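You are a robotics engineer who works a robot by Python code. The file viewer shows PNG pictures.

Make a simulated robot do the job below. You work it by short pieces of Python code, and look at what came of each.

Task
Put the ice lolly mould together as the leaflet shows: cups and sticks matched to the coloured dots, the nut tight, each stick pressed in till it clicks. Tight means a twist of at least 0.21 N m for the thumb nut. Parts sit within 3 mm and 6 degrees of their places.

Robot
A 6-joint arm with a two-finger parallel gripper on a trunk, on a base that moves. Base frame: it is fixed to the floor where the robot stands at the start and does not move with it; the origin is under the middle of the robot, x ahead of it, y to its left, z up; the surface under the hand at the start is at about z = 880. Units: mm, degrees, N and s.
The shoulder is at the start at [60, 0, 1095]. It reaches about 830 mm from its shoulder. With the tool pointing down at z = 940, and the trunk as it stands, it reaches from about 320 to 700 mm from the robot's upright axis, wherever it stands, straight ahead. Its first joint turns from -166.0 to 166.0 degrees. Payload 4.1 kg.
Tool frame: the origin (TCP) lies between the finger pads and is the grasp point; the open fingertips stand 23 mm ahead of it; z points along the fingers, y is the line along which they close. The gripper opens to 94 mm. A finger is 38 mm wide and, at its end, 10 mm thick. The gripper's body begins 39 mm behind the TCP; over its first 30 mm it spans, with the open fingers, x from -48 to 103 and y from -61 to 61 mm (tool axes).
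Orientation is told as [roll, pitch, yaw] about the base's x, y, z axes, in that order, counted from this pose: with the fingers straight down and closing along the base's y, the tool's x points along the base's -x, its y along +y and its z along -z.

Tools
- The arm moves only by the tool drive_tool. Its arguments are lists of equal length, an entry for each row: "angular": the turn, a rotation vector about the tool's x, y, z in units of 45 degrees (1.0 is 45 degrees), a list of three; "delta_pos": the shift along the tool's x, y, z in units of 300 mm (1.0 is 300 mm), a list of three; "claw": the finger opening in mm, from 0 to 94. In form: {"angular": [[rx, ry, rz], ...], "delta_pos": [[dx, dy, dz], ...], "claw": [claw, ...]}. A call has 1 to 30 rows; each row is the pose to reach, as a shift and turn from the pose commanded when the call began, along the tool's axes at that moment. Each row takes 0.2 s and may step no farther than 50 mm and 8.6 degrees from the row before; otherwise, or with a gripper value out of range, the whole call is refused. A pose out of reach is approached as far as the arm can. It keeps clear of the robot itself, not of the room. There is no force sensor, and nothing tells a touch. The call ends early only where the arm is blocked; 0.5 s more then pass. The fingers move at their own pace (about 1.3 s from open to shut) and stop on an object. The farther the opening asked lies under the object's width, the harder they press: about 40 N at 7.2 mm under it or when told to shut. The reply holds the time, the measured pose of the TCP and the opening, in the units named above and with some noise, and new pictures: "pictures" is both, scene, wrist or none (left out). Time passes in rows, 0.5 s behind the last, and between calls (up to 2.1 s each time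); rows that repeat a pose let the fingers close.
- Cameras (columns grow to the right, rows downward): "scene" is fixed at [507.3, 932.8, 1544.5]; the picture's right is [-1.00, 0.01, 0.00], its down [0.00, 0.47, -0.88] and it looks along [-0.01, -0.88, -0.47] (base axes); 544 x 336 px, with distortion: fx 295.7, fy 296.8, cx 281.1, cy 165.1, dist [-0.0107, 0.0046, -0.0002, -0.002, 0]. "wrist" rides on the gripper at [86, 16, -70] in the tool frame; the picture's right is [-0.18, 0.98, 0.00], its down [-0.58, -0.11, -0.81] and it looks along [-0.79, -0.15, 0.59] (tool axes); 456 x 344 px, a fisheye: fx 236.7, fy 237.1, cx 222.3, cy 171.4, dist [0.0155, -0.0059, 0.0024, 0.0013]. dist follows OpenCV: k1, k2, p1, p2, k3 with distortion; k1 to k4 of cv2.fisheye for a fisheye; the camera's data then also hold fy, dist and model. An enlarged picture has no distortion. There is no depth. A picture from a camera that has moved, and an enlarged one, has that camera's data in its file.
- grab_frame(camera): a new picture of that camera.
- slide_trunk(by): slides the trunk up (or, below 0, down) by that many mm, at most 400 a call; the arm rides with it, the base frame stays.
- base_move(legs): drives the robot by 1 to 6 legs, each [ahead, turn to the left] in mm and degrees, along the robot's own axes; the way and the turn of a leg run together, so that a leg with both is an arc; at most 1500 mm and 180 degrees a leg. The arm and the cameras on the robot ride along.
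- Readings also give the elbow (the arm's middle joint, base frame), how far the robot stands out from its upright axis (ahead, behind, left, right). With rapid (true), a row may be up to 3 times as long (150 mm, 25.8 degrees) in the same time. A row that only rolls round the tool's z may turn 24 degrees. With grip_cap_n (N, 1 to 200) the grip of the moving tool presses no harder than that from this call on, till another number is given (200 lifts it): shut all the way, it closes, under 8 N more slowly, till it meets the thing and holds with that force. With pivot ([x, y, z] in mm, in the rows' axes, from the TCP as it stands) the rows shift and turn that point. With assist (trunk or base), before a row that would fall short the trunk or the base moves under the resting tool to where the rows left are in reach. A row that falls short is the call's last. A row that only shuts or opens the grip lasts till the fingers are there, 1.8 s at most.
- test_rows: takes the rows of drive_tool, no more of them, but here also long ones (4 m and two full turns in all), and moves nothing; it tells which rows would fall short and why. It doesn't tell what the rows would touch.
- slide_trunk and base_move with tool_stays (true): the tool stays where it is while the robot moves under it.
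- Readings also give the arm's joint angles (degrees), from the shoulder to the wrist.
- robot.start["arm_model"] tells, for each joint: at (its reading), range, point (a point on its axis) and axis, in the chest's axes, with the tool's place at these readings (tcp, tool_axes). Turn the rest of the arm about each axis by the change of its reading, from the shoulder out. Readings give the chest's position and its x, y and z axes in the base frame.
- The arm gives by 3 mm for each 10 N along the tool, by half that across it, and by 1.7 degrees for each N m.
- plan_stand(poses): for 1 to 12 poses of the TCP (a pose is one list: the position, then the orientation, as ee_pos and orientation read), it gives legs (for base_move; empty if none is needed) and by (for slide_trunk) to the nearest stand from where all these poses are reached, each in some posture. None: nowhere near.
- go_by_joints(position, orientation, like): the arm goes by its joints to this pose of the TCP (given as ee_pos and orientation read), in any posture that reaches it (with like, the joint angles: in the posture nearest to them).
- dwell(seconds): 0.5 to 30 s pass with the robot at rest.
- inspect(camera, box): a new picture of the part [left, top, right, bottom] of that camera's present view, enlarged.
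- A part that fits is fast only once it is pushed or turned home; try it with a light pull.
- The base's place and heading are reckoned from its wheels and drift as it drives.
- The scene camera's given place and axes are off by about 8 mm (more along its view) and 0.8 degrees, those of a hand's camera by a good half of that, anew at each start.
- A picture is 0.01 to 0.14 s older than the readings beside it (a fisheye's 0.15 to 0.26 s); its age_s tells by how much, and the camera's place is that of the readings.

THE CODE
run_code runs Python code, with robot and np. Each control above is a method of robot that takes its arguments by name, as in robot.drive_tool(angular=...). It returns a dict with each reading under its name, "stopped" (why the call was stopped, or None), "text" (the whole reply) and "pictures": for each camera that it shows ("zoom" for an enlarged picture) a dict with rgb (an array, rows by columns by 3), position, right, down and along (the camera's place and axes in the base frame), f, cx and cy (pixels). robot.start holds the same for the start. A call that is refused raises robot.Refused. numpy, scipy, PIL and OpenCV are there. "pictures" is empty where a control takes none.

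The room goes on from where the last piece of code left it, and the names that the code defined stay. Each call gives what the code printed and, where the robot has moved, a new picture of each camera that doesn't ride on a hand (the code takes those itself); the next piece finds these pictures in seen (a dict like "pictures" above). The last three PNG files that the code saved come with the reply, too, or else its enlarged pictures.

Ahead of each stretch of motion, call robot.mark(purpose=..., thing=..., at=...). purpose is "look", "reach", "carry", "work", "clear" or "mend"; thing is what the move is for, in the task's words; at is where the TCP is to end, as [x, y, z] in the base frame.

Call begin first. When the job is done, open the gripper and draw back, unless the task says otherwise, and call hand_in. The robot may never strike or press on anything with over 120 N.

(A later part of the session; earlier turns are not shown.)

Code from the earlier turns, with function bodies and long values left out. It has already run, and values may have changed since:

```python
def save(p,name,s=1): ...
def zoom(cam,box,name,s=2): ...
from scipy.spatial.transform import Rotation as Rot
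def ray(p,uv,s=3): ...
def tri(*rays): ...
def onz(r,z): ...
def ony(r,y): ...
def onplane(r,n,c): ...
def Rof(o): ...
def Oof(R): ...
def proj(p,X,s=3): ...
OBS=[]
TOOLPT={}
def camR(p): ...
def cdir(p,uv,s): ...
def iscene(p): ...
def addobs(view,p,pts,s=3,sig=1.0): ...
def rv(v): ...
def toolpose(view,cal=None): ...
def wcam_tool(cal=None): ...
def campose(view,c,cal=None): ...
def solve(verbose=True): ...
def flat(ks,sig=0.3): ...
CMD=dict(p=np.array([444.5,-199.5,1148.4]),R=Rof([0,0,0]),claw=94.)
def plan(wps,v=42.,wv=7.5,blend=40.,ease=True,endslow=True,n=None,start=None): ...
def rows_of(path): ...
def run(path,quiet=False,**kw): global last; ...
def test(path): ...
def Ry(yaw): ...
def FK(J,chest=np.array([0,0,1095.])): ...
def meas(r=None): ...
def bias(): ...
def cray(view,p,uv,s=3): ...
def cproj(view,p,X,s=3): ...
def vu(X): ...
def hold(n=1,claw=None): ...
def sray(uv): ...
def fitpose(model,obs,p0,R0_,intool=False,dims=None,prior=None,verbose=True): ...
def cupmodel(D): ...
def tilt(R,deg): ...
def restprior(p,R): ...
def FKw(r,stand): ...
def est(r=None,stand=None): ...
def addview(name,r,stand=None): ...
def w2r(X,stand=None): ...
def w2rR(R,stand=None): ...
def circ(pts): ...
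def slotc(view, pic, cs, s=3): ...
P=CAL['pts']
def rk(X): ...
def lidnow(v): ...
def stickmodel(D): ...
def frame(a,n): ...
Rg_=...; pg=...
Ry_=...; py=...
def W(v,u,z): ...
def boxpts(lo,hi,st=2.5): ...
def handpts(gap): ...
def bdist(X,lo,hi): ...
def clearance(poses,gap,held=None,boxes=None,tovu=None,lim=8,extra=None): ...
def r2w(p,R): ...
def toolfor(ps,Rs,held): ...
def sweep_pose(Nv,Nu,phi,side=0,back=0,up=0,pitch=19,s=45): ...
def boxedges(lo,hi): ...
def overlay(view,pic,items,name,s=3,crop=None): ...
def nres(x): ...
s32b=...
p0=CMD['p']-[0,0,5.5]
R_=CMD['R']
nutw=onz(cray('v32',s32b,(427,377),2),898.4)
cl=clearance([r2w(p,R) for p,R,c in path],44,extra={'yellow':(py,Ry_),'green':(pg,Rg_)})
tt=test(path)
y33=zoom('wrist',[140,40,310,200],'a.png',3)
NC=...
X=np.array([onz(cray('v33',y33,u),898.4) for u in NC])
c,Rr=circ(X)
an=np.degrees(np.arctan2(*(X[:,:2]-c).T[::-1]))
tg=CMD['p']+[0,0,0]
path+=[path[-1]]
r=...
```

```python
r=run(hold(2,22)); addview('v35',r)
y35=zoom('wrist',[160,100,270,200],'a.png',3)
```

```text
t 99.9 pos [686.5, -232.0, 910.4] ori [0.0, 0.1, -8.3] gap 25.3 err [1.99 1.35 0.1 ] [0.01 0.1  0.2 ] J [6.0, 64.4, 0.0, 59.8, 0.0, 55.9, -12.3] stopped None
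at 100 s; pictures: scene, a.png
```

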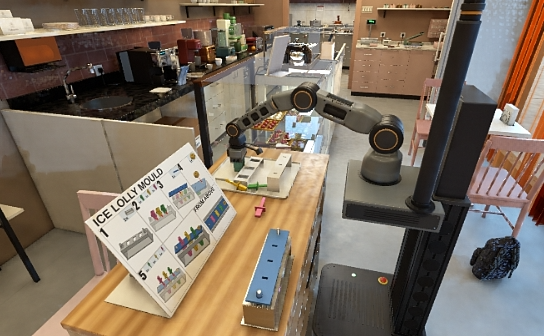

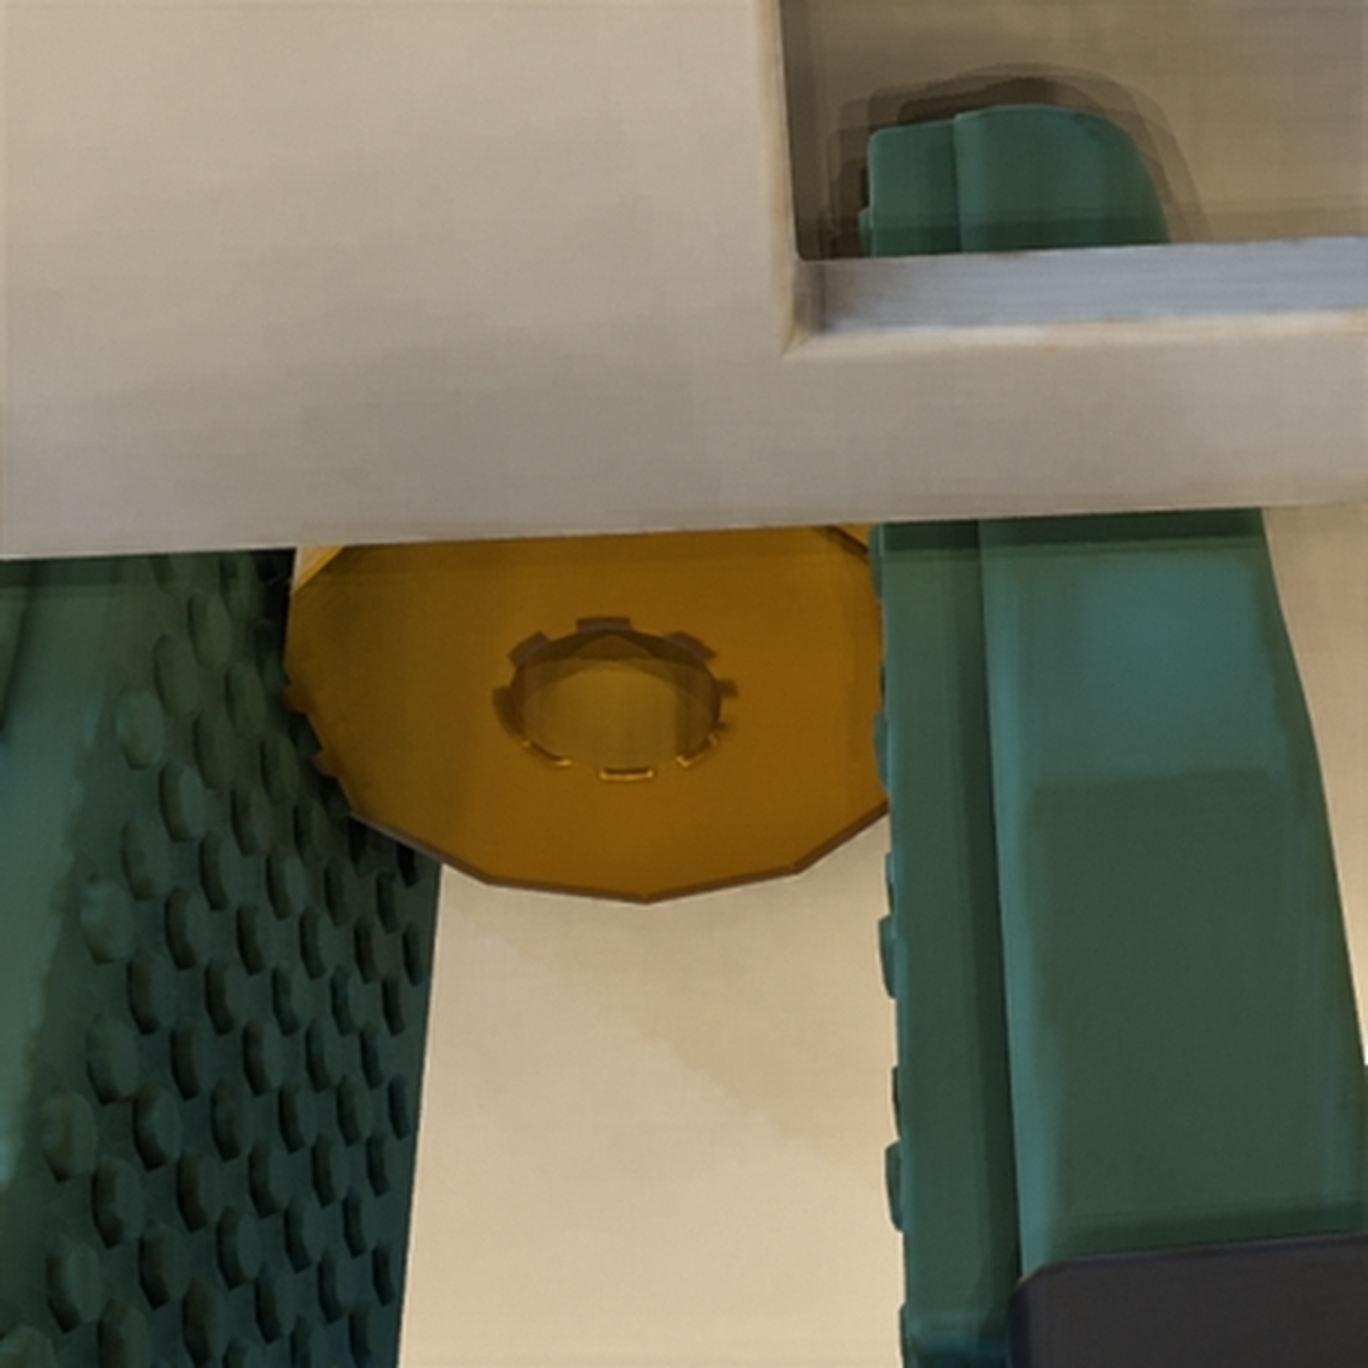

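```python
p0=CMD['p'].copy(); tg=w2r(P['stud']); print(tg)
path=plan([(p0+W(3,0,50),Ry(-8.5),22),([640,-130,1035],Ry(35),22),([525,200,1060],Ry(130),22),([tg[0],tg[1],1058],Ry(170),22),([tg[0],tg[1],1036],Ry(170),22)],v=44,blend=25,wv=8.3); path+=[path[-1]]
cl=clearance([r2w(p,R) for p,R,c in path],26); tt=test(path); print(len(path),tt,cl)
robot.mark(purpose='carry',thing='thumb nut',at=[tg[0],tg[1],1021])
r=run(path); addview('v36',r); print(est()[0],path[-1][0])
w36=robot.grab_frame(camera='wrist')['pictures']['wrist']; save(w36,'a.png',2)
y36=zoom('wrist',[90,30,340,210],'b.png',3)
s36=zoom('scene',[250,200,305,275],'c.png',3)
```

```text
[508.93 294.99 994.42]
26 every row is in reach {('finger', 'lowtop'): (4.7, 0)}
t 105.3 pos [509.2, 296.6, 1037.7] ori [-0.2, -0.1, 169.9] gap 25.3 err [0.27 1.61 1.7 ] [ 0.21  0.06 -0.1 ] J [-54.4, 33.7, 0.0, 92.4, 0.3, 53.8, -130.3] stopped None
[ 509.02  295.62 1038.21] [ 508.93  294.99 1036.  ]
at 105 s; pictures: scene, a.png, b.png, c.png
```

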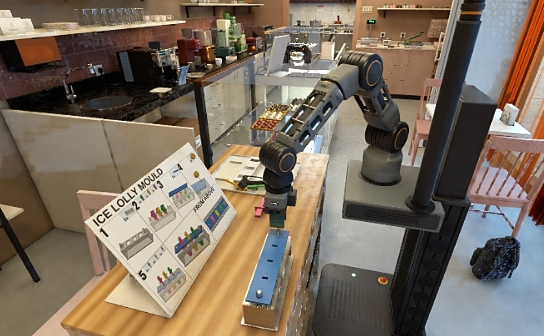

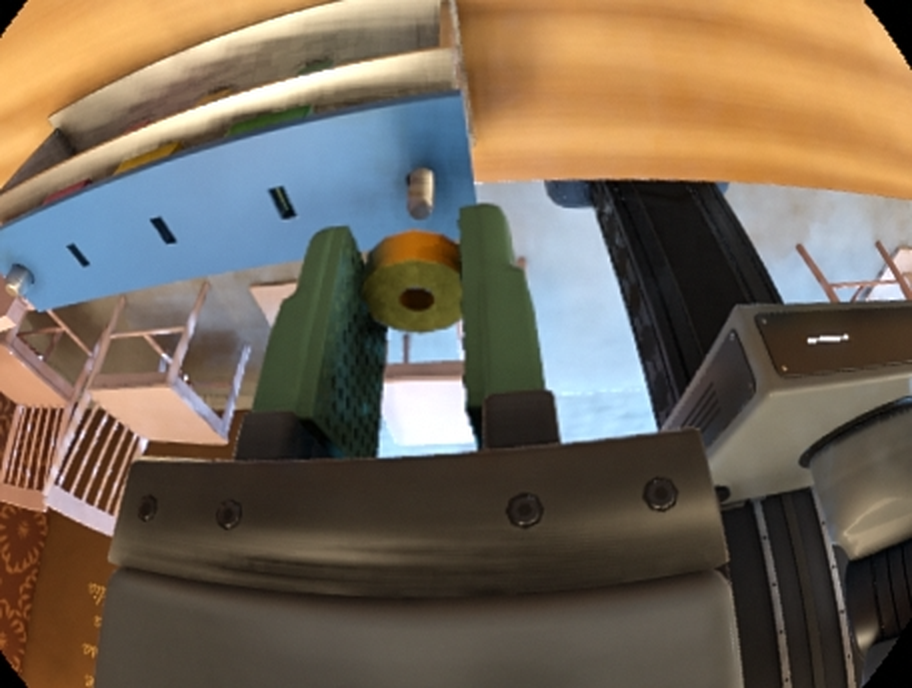

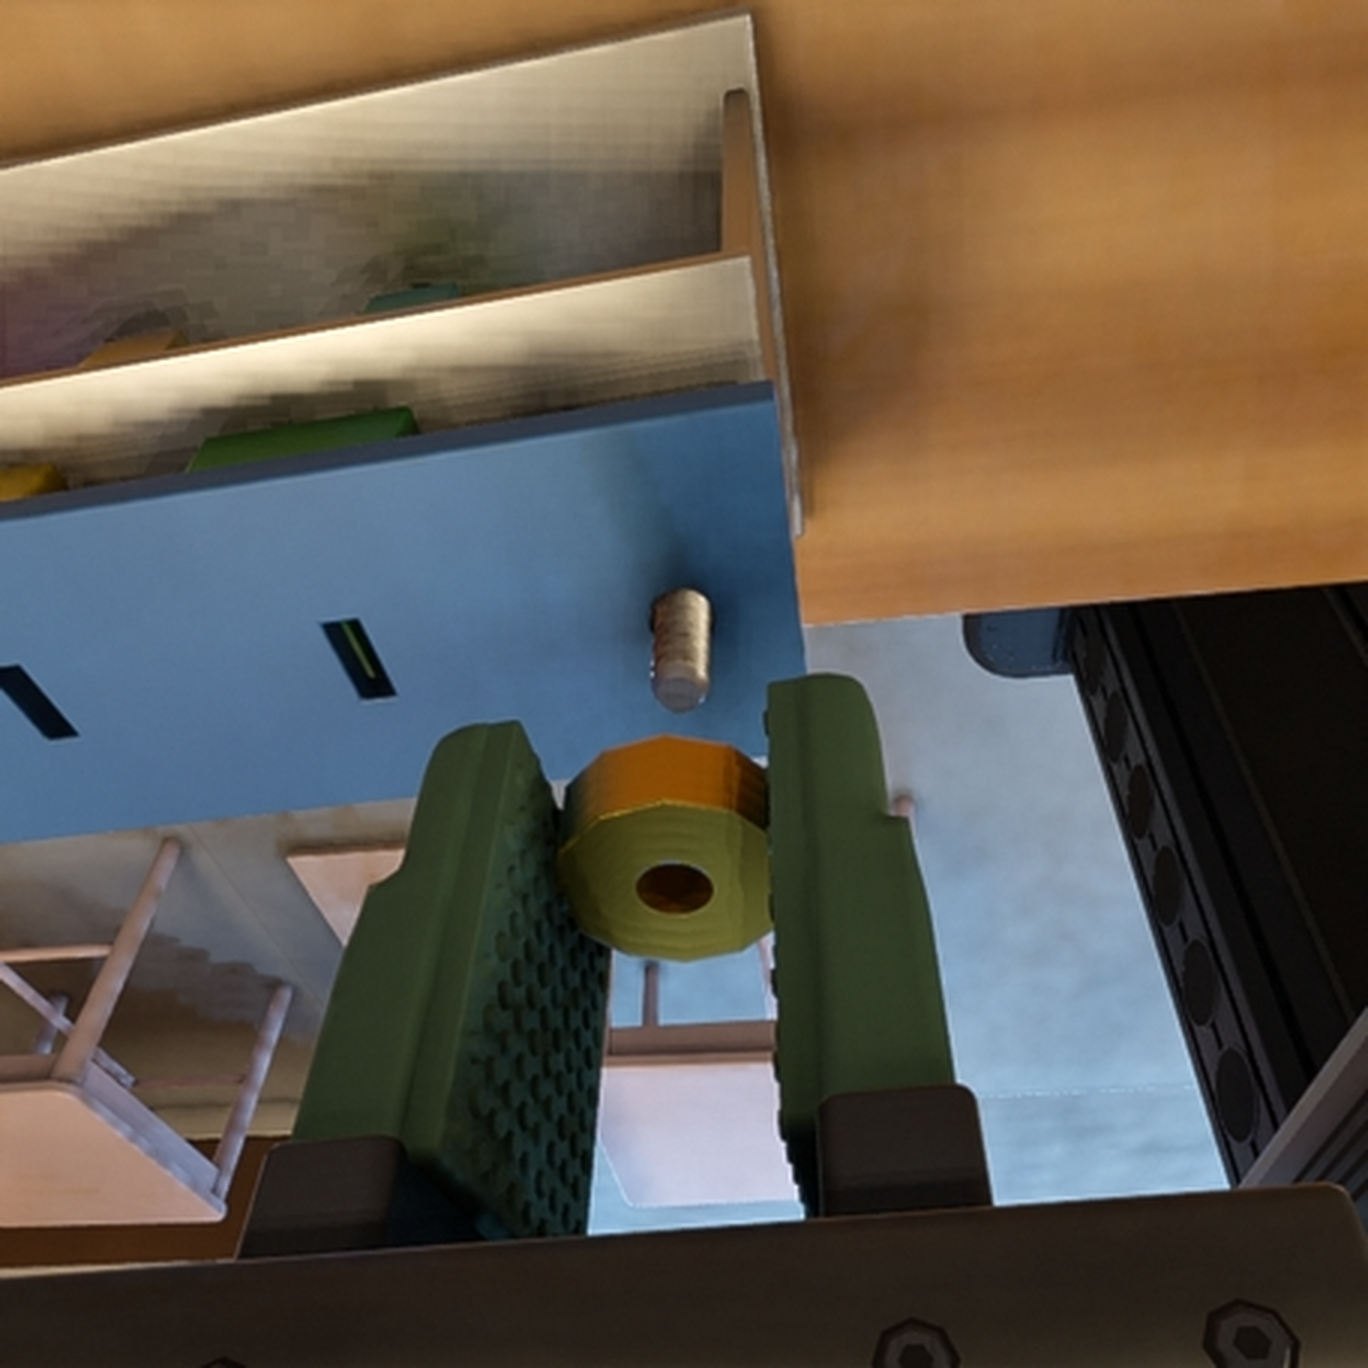

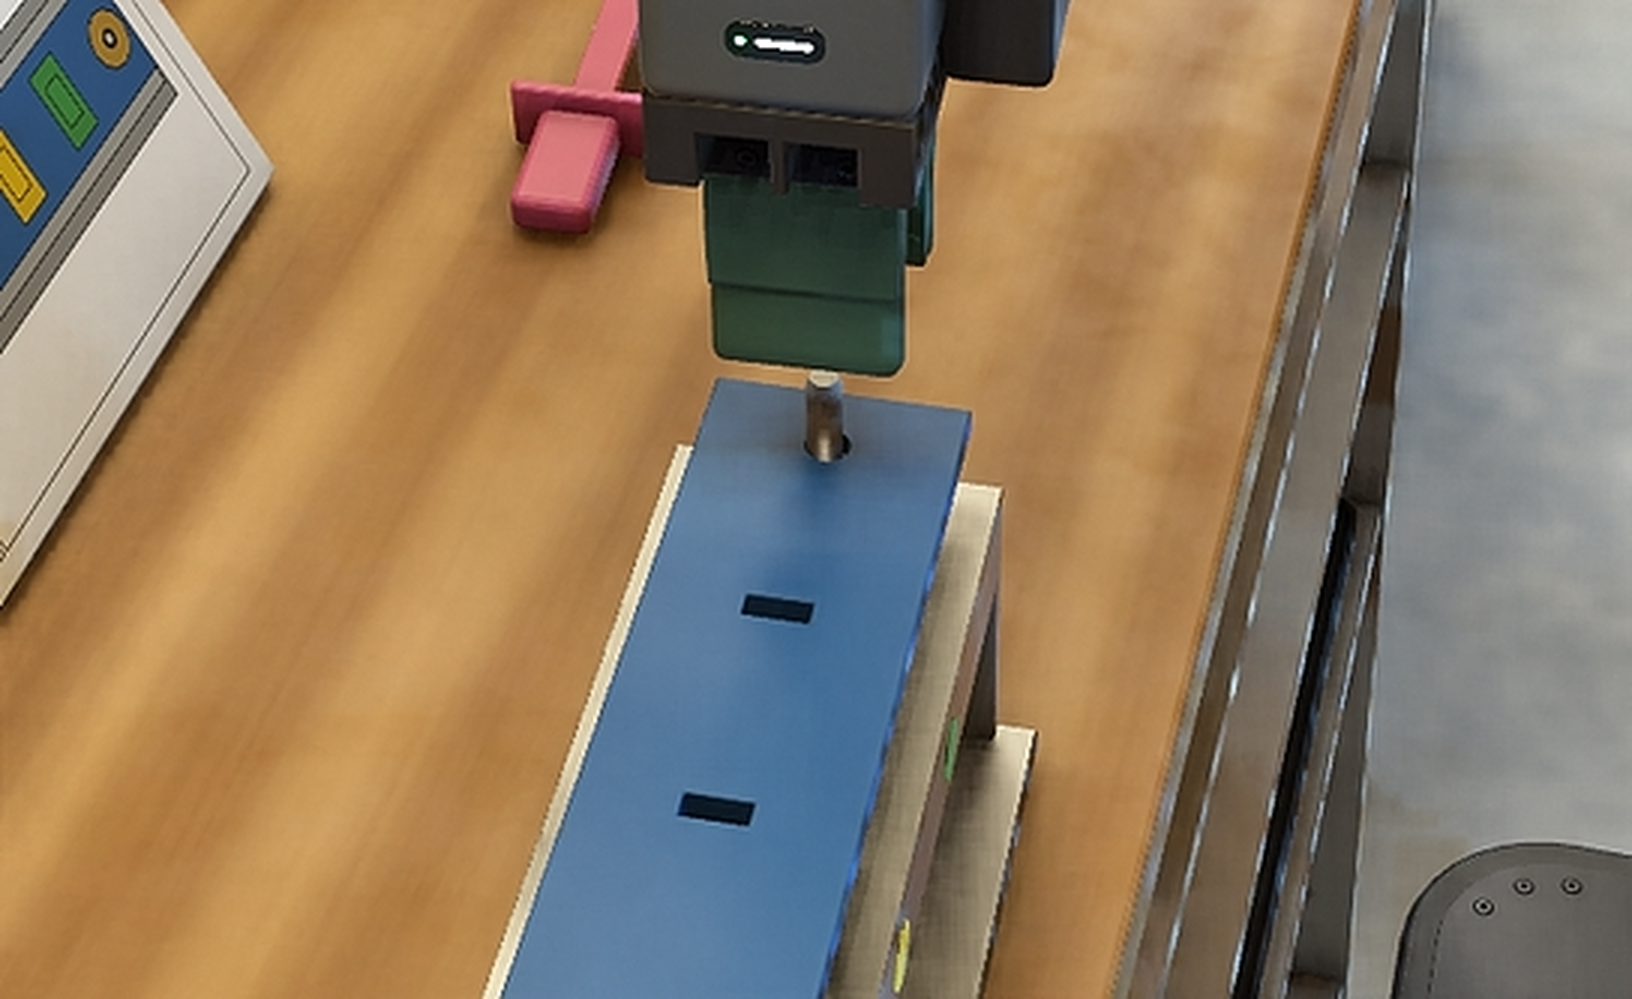

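```python
import inspect as _i
ya=zoom('wrist',[190,150,300,270],'a.png',3) if False else None
```

```text
(cam, box, name, s=2)
at 105 s; pictures: none, as the robot has not moved
```

```python
save(y36,'a.png',3); save(s36,'b.png',3)
tp,tR=toolpose('v36'); print(tp,Oof(tR))
print('stud proj', cproj('v36',y36,P['stud']), cproj('v36',s36,P['stud']))
print('stud tri',tri(cray('v36',y36,(681,693)),cray('v36',s36,(824,381))))
for z in [1025.4,1024,1027]:
    print(z,onz(cray('v36',y36,(675,887)),z))
print(onz(cray('v36',y36,(681,693)),994.4))
```

```text
[ 511.29  294.53 1038.21] [ -0.22  -0.11 169.72]
stud proj [691.8 708.3] [823.95 377.01]
stud tri (array([511.96, 294.49, 993.1 ]), [1.0, 1.0])
1025.4 [ 511.31  295.07 1025.4 ]
1024 [ 509.85  295.74 1024.  ]
1027 [ 512.97  294.29 1027.  ]
[513.97 294.28 994.4 ]
at 105 s; pictures: a.png, b.png
```

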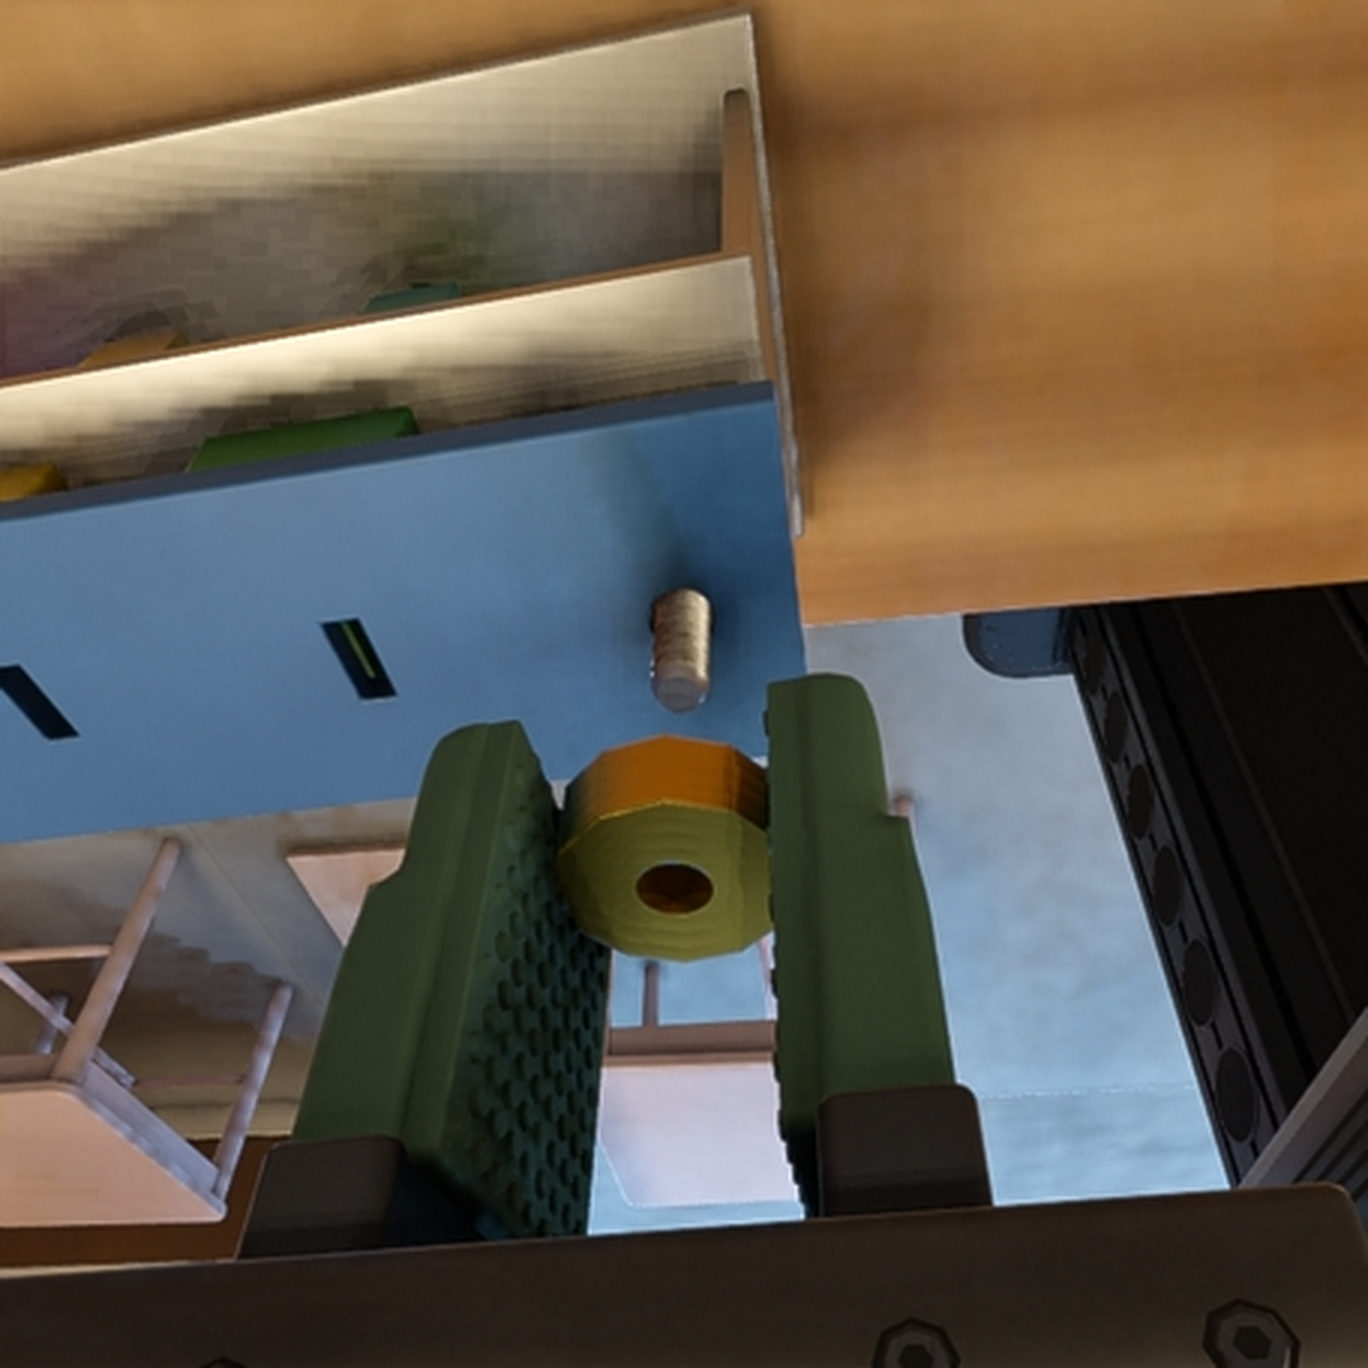

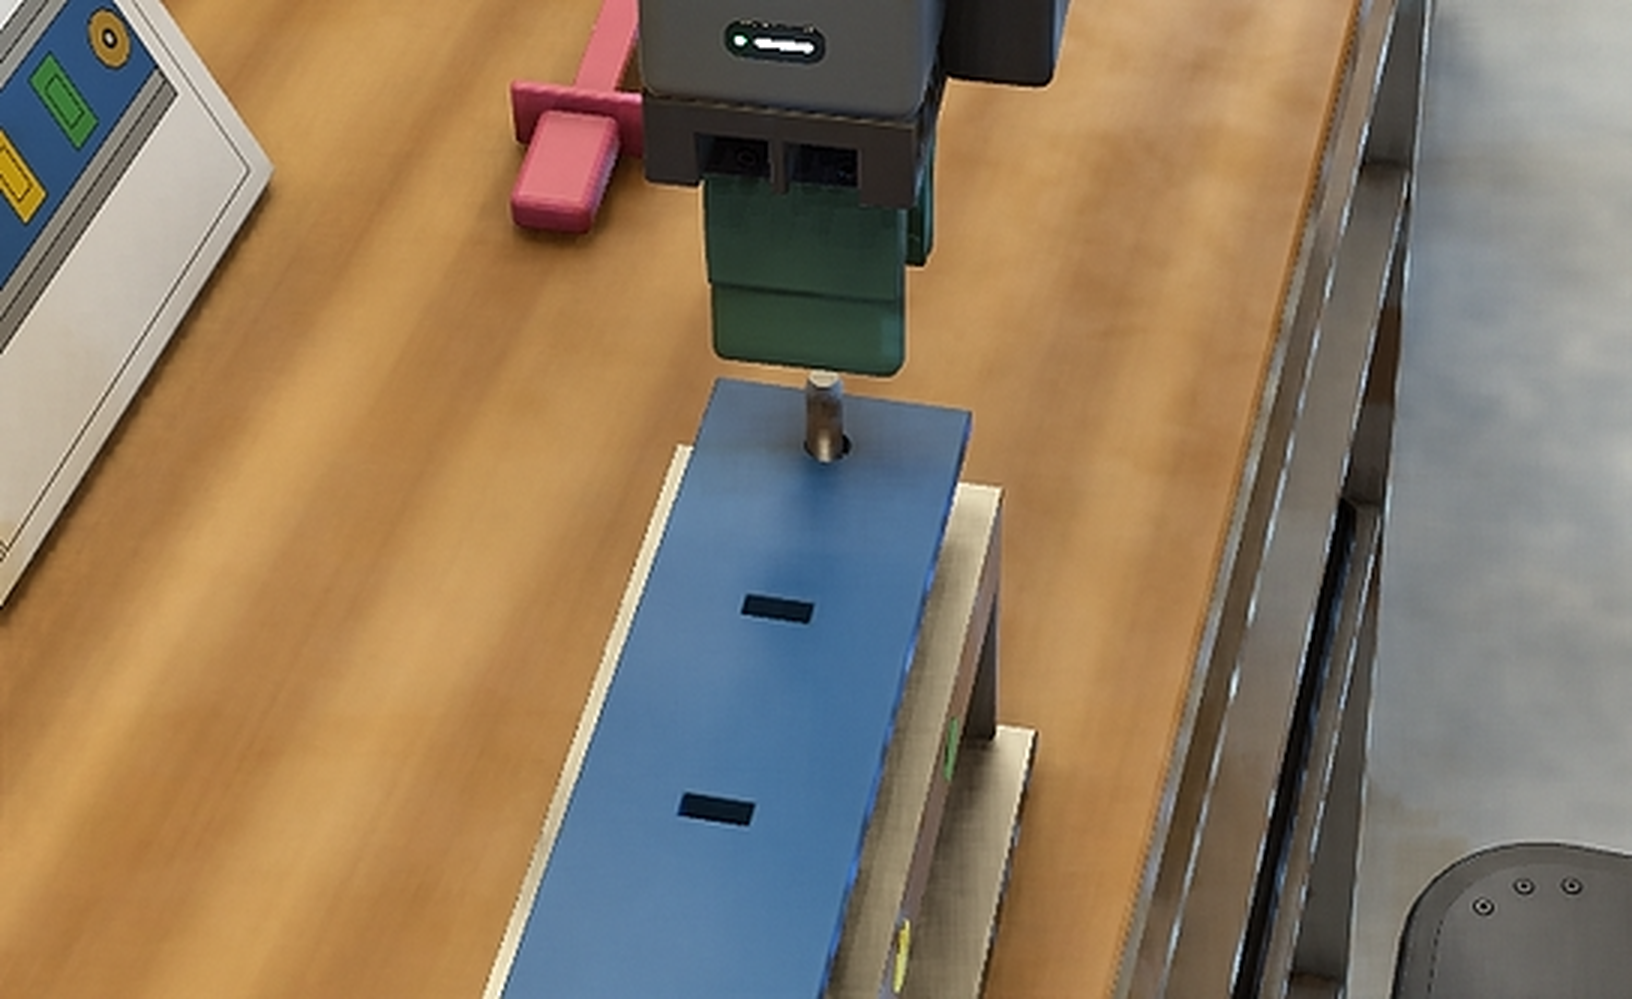

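```python
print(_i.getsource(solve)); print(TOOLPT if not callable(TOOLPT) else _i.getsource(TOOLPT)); print([ (o[0],o[1],o[2]) for o in OBS if o[0] in ('v35','v36','v34')])
y37=zoom('wrist',[200,215,290,305],'a.png',3)
s37=zoom('scene',[255,95,305,135],'b.png',3)
print(y37['rgb'].shape,y37['f'],s37['f'])
```

```text
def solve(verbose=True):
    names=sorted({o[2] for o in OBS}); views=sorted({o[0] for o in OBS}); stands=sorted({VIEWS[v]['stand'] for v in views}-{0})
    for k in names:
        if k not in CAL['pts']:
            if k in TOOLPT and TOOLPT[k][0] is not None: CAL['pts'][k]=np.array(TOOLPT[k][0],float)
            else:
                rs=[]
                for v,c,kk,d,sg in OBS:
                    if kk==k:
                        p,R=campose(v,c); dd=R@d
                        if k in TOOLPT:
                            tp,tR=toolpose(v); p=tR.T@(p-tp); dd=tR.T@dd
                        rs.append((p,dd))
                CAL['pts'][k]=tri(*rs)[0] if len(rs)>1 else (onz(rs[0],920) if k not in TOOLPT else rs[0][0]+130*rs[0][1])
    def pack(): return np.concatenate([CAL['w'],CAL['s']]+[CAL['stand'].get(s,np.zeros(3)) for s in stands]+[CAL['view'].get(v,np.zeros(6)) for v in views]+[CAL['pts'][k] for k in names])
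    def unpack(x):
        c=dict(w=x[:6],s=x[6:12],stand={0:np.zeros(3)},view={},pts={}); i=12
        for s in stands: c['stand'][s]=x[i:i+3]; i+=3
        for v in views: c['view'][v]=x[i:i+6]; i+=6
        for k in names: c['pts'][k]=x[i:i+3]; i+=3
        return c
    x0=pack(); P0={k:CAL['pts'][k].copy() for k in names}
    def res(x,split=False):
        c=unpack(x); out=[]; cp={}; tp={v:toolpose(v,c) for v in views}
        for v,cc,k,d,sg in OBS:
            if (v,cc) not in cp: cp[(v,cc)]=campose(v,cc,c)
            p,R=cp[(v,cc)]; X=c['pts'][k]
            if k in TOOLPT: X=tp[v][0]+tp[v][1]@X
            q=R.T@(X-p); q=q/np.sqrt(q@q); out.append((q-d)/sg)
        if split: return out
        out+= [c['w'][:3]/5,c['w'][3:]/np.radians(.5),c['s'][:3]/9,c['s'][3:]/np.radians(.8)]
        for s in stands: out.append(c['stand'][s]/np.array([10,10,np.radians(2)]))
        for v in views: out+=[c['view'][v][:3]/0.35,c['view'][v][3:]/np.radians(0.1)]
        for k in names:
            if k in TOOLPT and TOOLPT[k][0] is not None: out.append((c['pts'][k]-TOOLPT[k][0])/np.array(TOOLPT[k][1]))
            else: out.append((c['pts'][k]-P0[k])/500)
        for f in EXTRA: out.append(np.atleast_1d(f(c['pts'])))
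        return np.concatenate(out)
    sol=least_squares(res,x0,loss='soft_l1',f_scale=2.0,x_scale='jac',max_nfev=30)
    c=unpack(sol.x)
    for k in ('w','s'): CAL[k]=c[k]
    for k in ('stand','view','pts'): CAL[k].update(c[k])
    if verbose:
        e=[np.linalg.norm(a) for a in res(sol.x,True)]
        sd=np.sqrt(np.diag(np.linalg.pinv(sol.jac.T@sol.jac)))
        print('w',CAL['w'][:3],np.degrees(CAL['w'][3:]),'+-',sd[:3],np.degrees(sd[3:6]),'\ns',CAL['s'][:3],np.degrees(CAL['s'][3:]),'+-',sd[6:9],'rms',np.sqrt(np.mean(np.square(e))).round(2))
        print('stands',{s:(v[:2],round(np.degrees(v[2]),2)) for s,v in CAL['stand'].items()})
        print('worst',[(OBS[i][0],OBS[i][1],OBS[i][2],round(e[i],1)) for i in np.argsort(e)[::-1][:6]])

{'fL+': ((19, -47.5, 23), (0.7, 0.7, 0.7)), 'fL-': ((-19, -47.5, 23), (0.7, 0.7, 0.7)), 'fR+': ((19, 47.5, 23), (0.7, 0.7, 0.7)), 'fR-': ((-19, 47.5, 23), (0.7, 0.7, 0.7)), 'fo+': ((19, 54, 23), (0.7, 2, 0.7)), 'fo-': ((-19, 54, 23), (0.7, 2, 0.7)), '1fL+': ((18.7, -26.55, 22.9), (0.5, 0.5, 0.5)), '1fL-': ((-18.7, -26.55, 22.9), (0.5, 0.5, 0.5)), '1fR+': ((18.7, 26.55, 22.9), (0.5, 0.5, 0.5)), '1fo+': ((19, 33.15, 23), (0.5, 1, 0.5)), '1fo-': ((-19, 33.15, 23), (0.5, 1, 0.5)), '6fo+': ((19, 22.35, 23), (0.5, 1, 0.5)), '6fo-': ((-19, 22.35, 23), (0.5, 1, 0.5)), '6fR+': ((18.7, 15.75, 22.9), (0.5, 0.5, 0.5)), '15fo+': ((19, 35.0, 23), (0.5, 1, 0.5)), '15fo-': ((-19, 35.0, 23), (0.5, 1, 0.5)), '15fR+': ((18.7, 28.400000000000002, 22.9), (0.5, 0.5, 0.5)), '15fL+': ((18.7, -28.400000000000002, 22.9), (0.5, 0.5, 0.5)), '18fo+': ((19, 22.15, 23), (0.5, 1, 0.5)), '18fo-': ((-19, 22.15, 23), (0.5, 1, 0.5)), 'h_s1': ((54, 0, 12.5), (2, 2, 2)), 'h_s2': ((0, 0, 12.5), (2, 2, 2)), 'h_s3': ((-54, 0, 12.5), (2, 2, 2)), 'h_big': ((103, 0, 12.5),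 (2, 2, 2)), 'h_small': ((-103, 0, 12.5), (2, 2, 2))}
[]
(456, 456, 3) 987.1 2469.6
at 105 s; pictures: a.png, b.png
```

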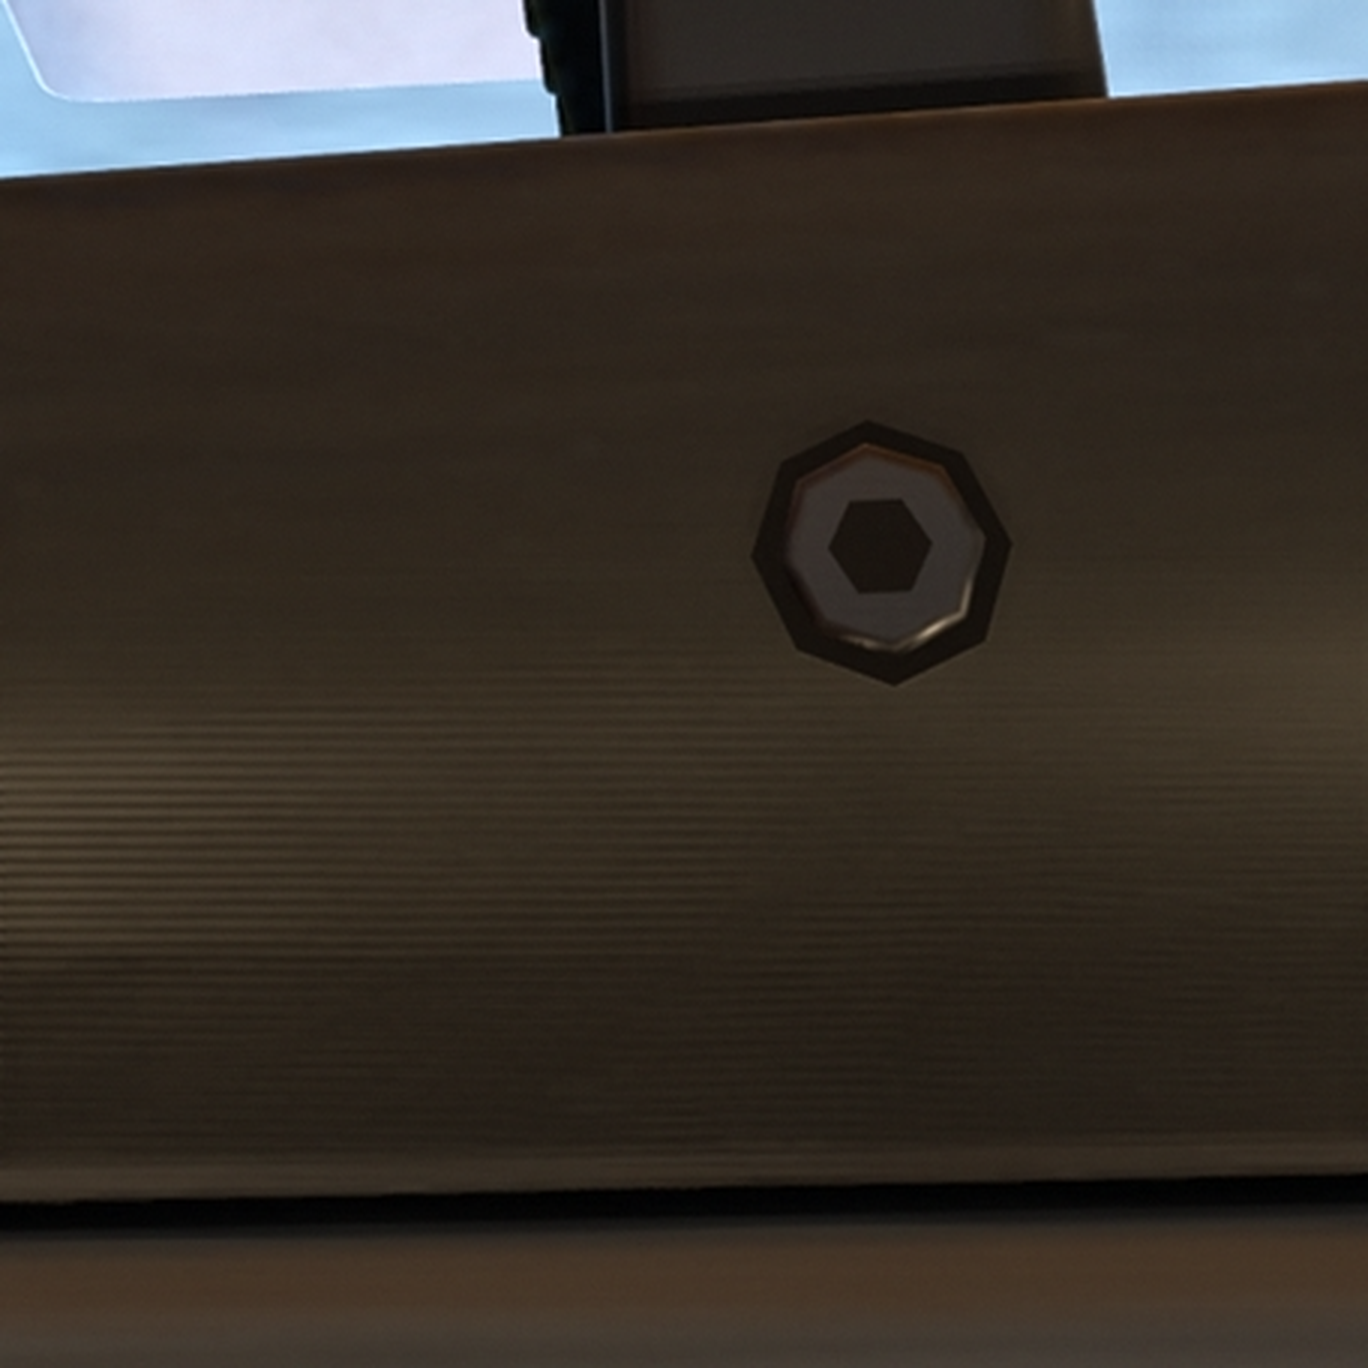

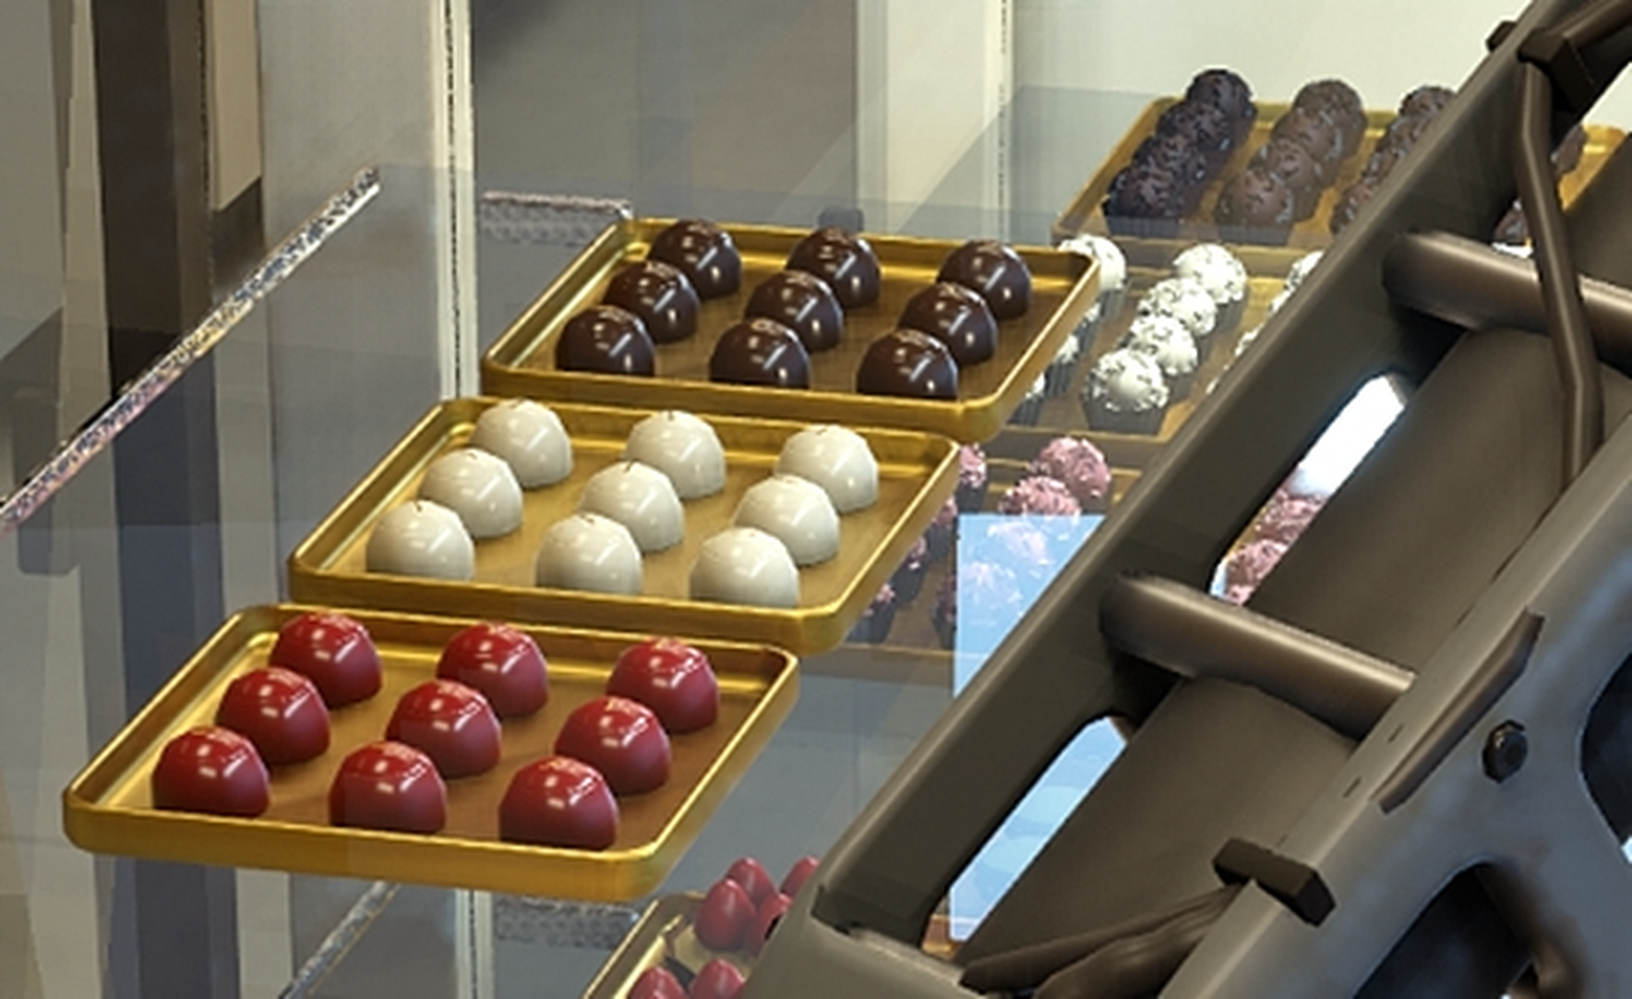

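```python
def natpix(view,cam,X):
    o,R=campose(view,'s' if cam=='scene' else 'w'); q=(np.asarray(X,float)-o)@R
    if cam=='scene': return 281.1+295.7*q[0]/q[2],165.1+296.8*q[1]/q[2]
    r=np.hypot(q[0],q[1]); th=np.arctan2(r,q[2]); td=th*(1+.0155*th**2-.0059*th**4+.0024*th**6+.0013*th**8)
    return 222.3+236.7*td*q[0]/r,171.4+237.1*td*q[1]/r
def zat(view,cam,X,w,name,s=3,h=None):
    u,v=natpix(view,cam,X); Wd,Hd=(544,336) if cam=='scene' else (456,344)
    h=h or (w*336/544 if cam=='scene' else w)
    l=int(np.clip(u-w/2,0,Wd-w)); t=int(np.clip(v-h/2,0,Hd-h))
    return zoom(cam,[l,t,int(l+w),int(t+h)],name,s)
y37=zat('v36','wrist',[511,294,1010],90,'a.png')
s37=zat('v36','scene',[511,294,1000],60,'b.png')
print(y37['f'],s37['f'])
```

```text
1124.2 2664.6
at 105 s; pictures: a.png, b.png
```

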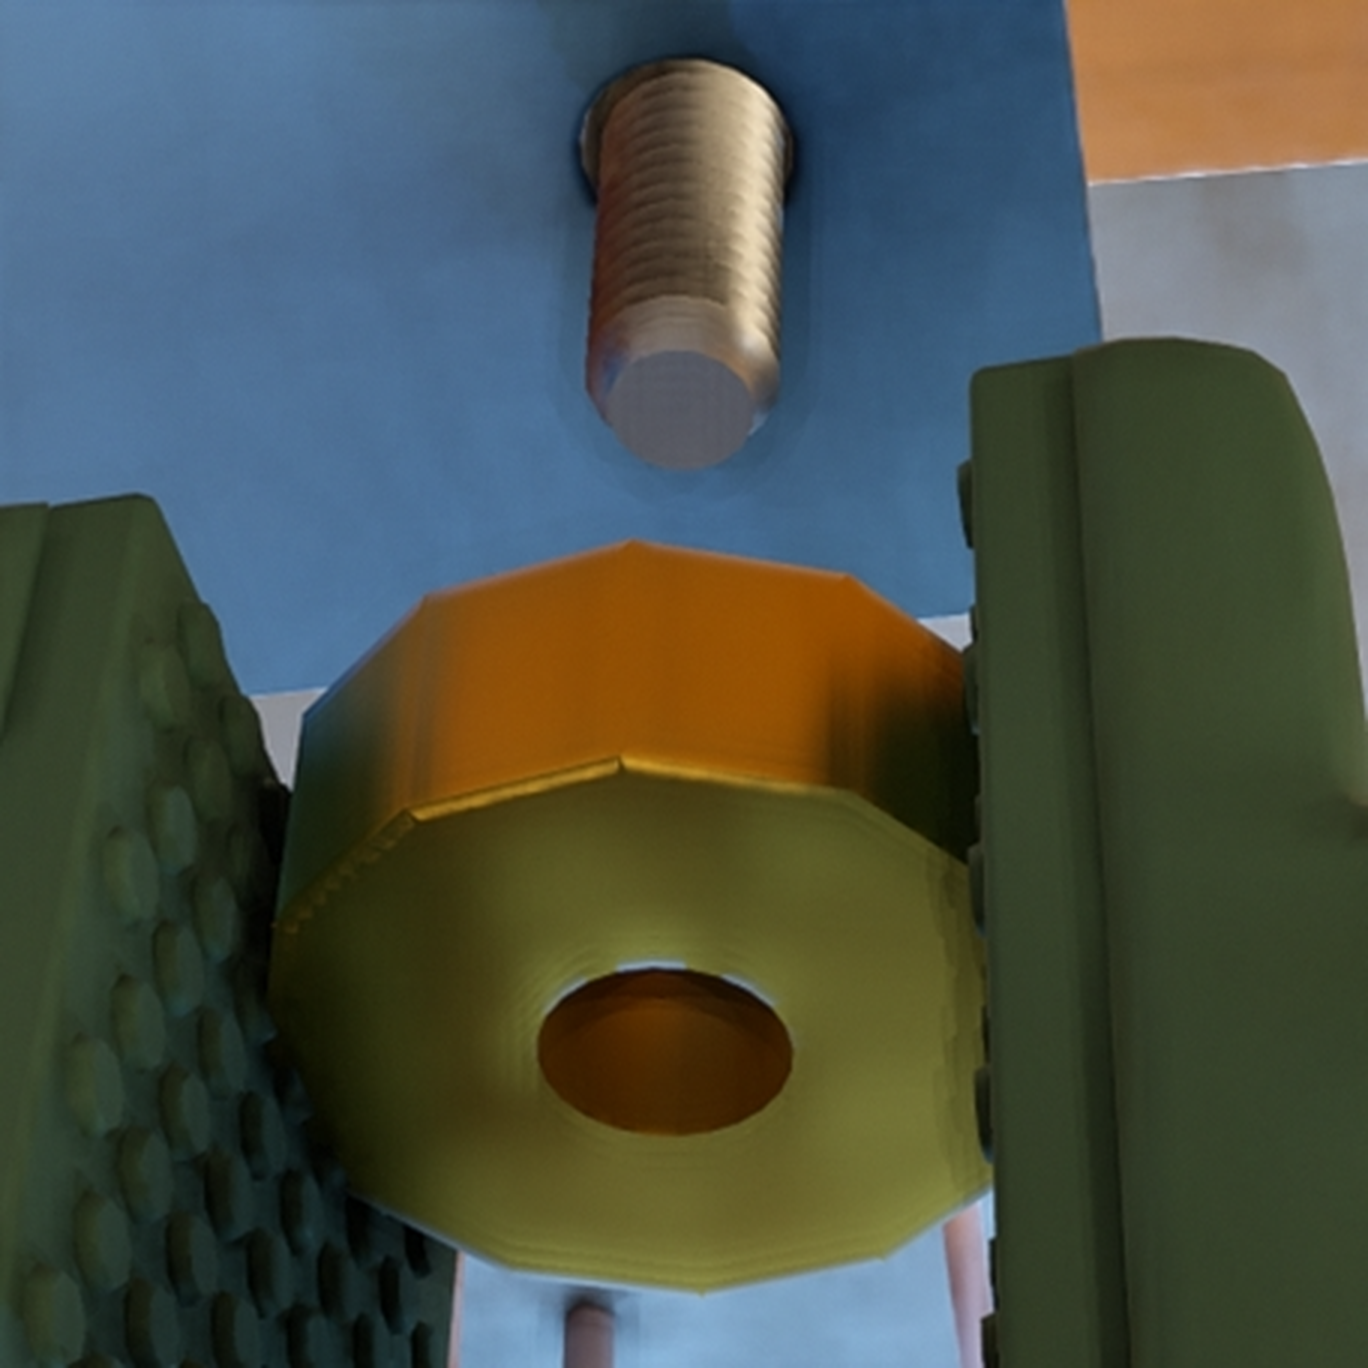

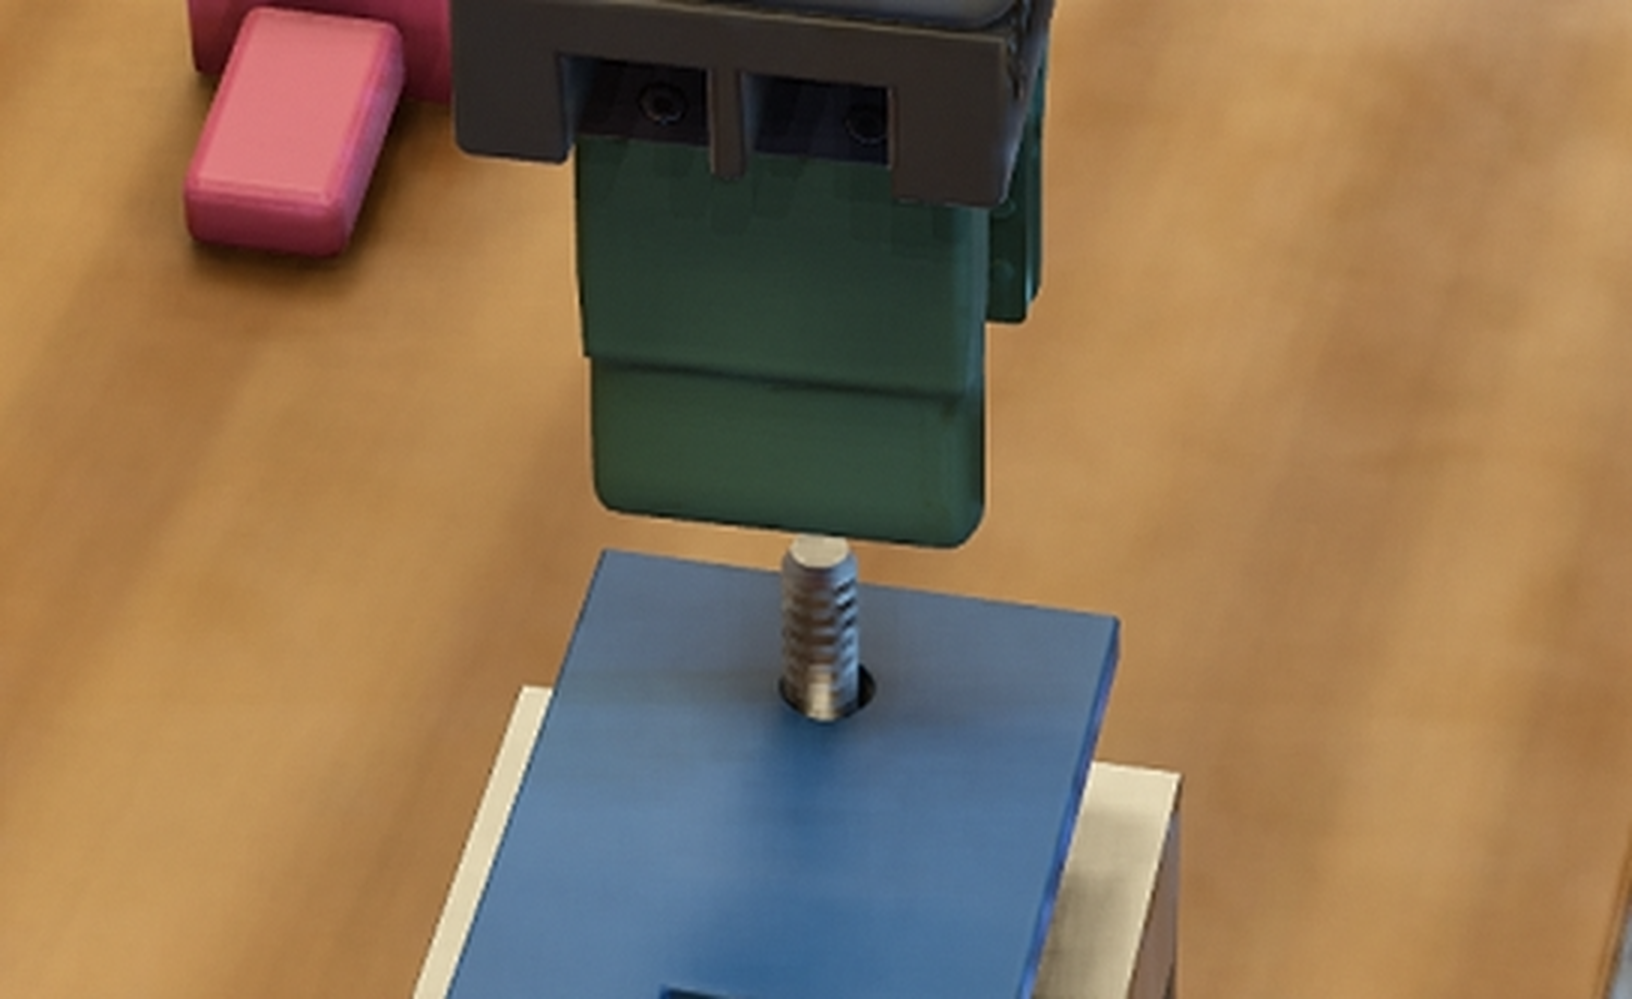

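```python
def nutm(D):
    Rn=D.get('R',14.1); h=D.get('h',9.3); M={'c':(0,0,0)}
    for k in range(-6,7):
        a=np.radians(30*k); M['t%d'%k]=(Rn*np.cos(a),Rn*np.sin(a),0); M['b%d'%k]=(Rn*np.cos(a),Rn*np.sin(a),h)
    return M
ob={'c':(665,1050),'t0':(622,760),'t-1':(410,813),'t1':(848,793),'t-2':(276,928),'t6':(703,1296),'t5':(885,1258),'t-5':(505,1268),'b0':(635,540),'b-1':(425,596),'b1':(847,574),'b-2':(305,713)}
for Rn in (14.0,14.1):
    pn,Rn_,D=fitpose(nutm,[('v36',y37,ob,3)],np.array([0,0,12.8]),np.eye(3),intool=True,dims={'R':(Rn,.02),'h':(9.3,2)})
    print(np.degrees(Rot.from_matrix(Rn_).as_rotvec()))
addobs('v36',y37,{'stud':(680,409)}); addobs('v36',s37,{'stud':(820,553)})
addobs('v36',y36,{'rt+-':(750,257)}); addobs('v36',s37,{'rt+-':(523,686),'rt--':(1181,774)})
TOOLPT['36fo+']=((19,-19.6,23),(.5,1,.5)); TOOLPT['36fo-']=((-19,-19.6,23),(.5,1,.5))
tp,tR=toolpose('v36')
print(cproj('v36',s37,np.array([tp+tR@[19,-19.6,23],tp+tR@[-19,-19.6,23],P['rt+-'],P['rt--'],P['stud']])))
print(cproj('v36',y36,P['rt+-']))
```

```text
fit p [ 0.54 -0.27 11.83] +- [1.3  0.39 1.21] [1.25 1.17 0.71] res [0.1, 0.0, 0.1, 0.1, 0.0, 0.1, 0.1, 0.2, 0.1, 0.1, 0.1, 0.1] {'R': 14.0, 'h': 9.97}
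[0.26 0.77 7.38]
fit p [-0.06 -0.43 12.37] +- [1.3  0.39 1.21] [1.24 1.16 0.71] res [0.1, 0.0, 0.1, 0.1, 0.0, 0.1, 0.1, 0.2, 0.1, 0.1, 0.1, 0.1] {'R': 14.1, 'h': 10.04}
[0.26 0.77 7.38]
[[ 594.7   498.8 ]
 [ 968.07  540.62]
 [ 522.92  684.38]
 [1176.97  772.52]
 [ 817.42  548.2 ]]
[762.24 268.01]
at 105 s; pictures: none, as the robot has not moved
```

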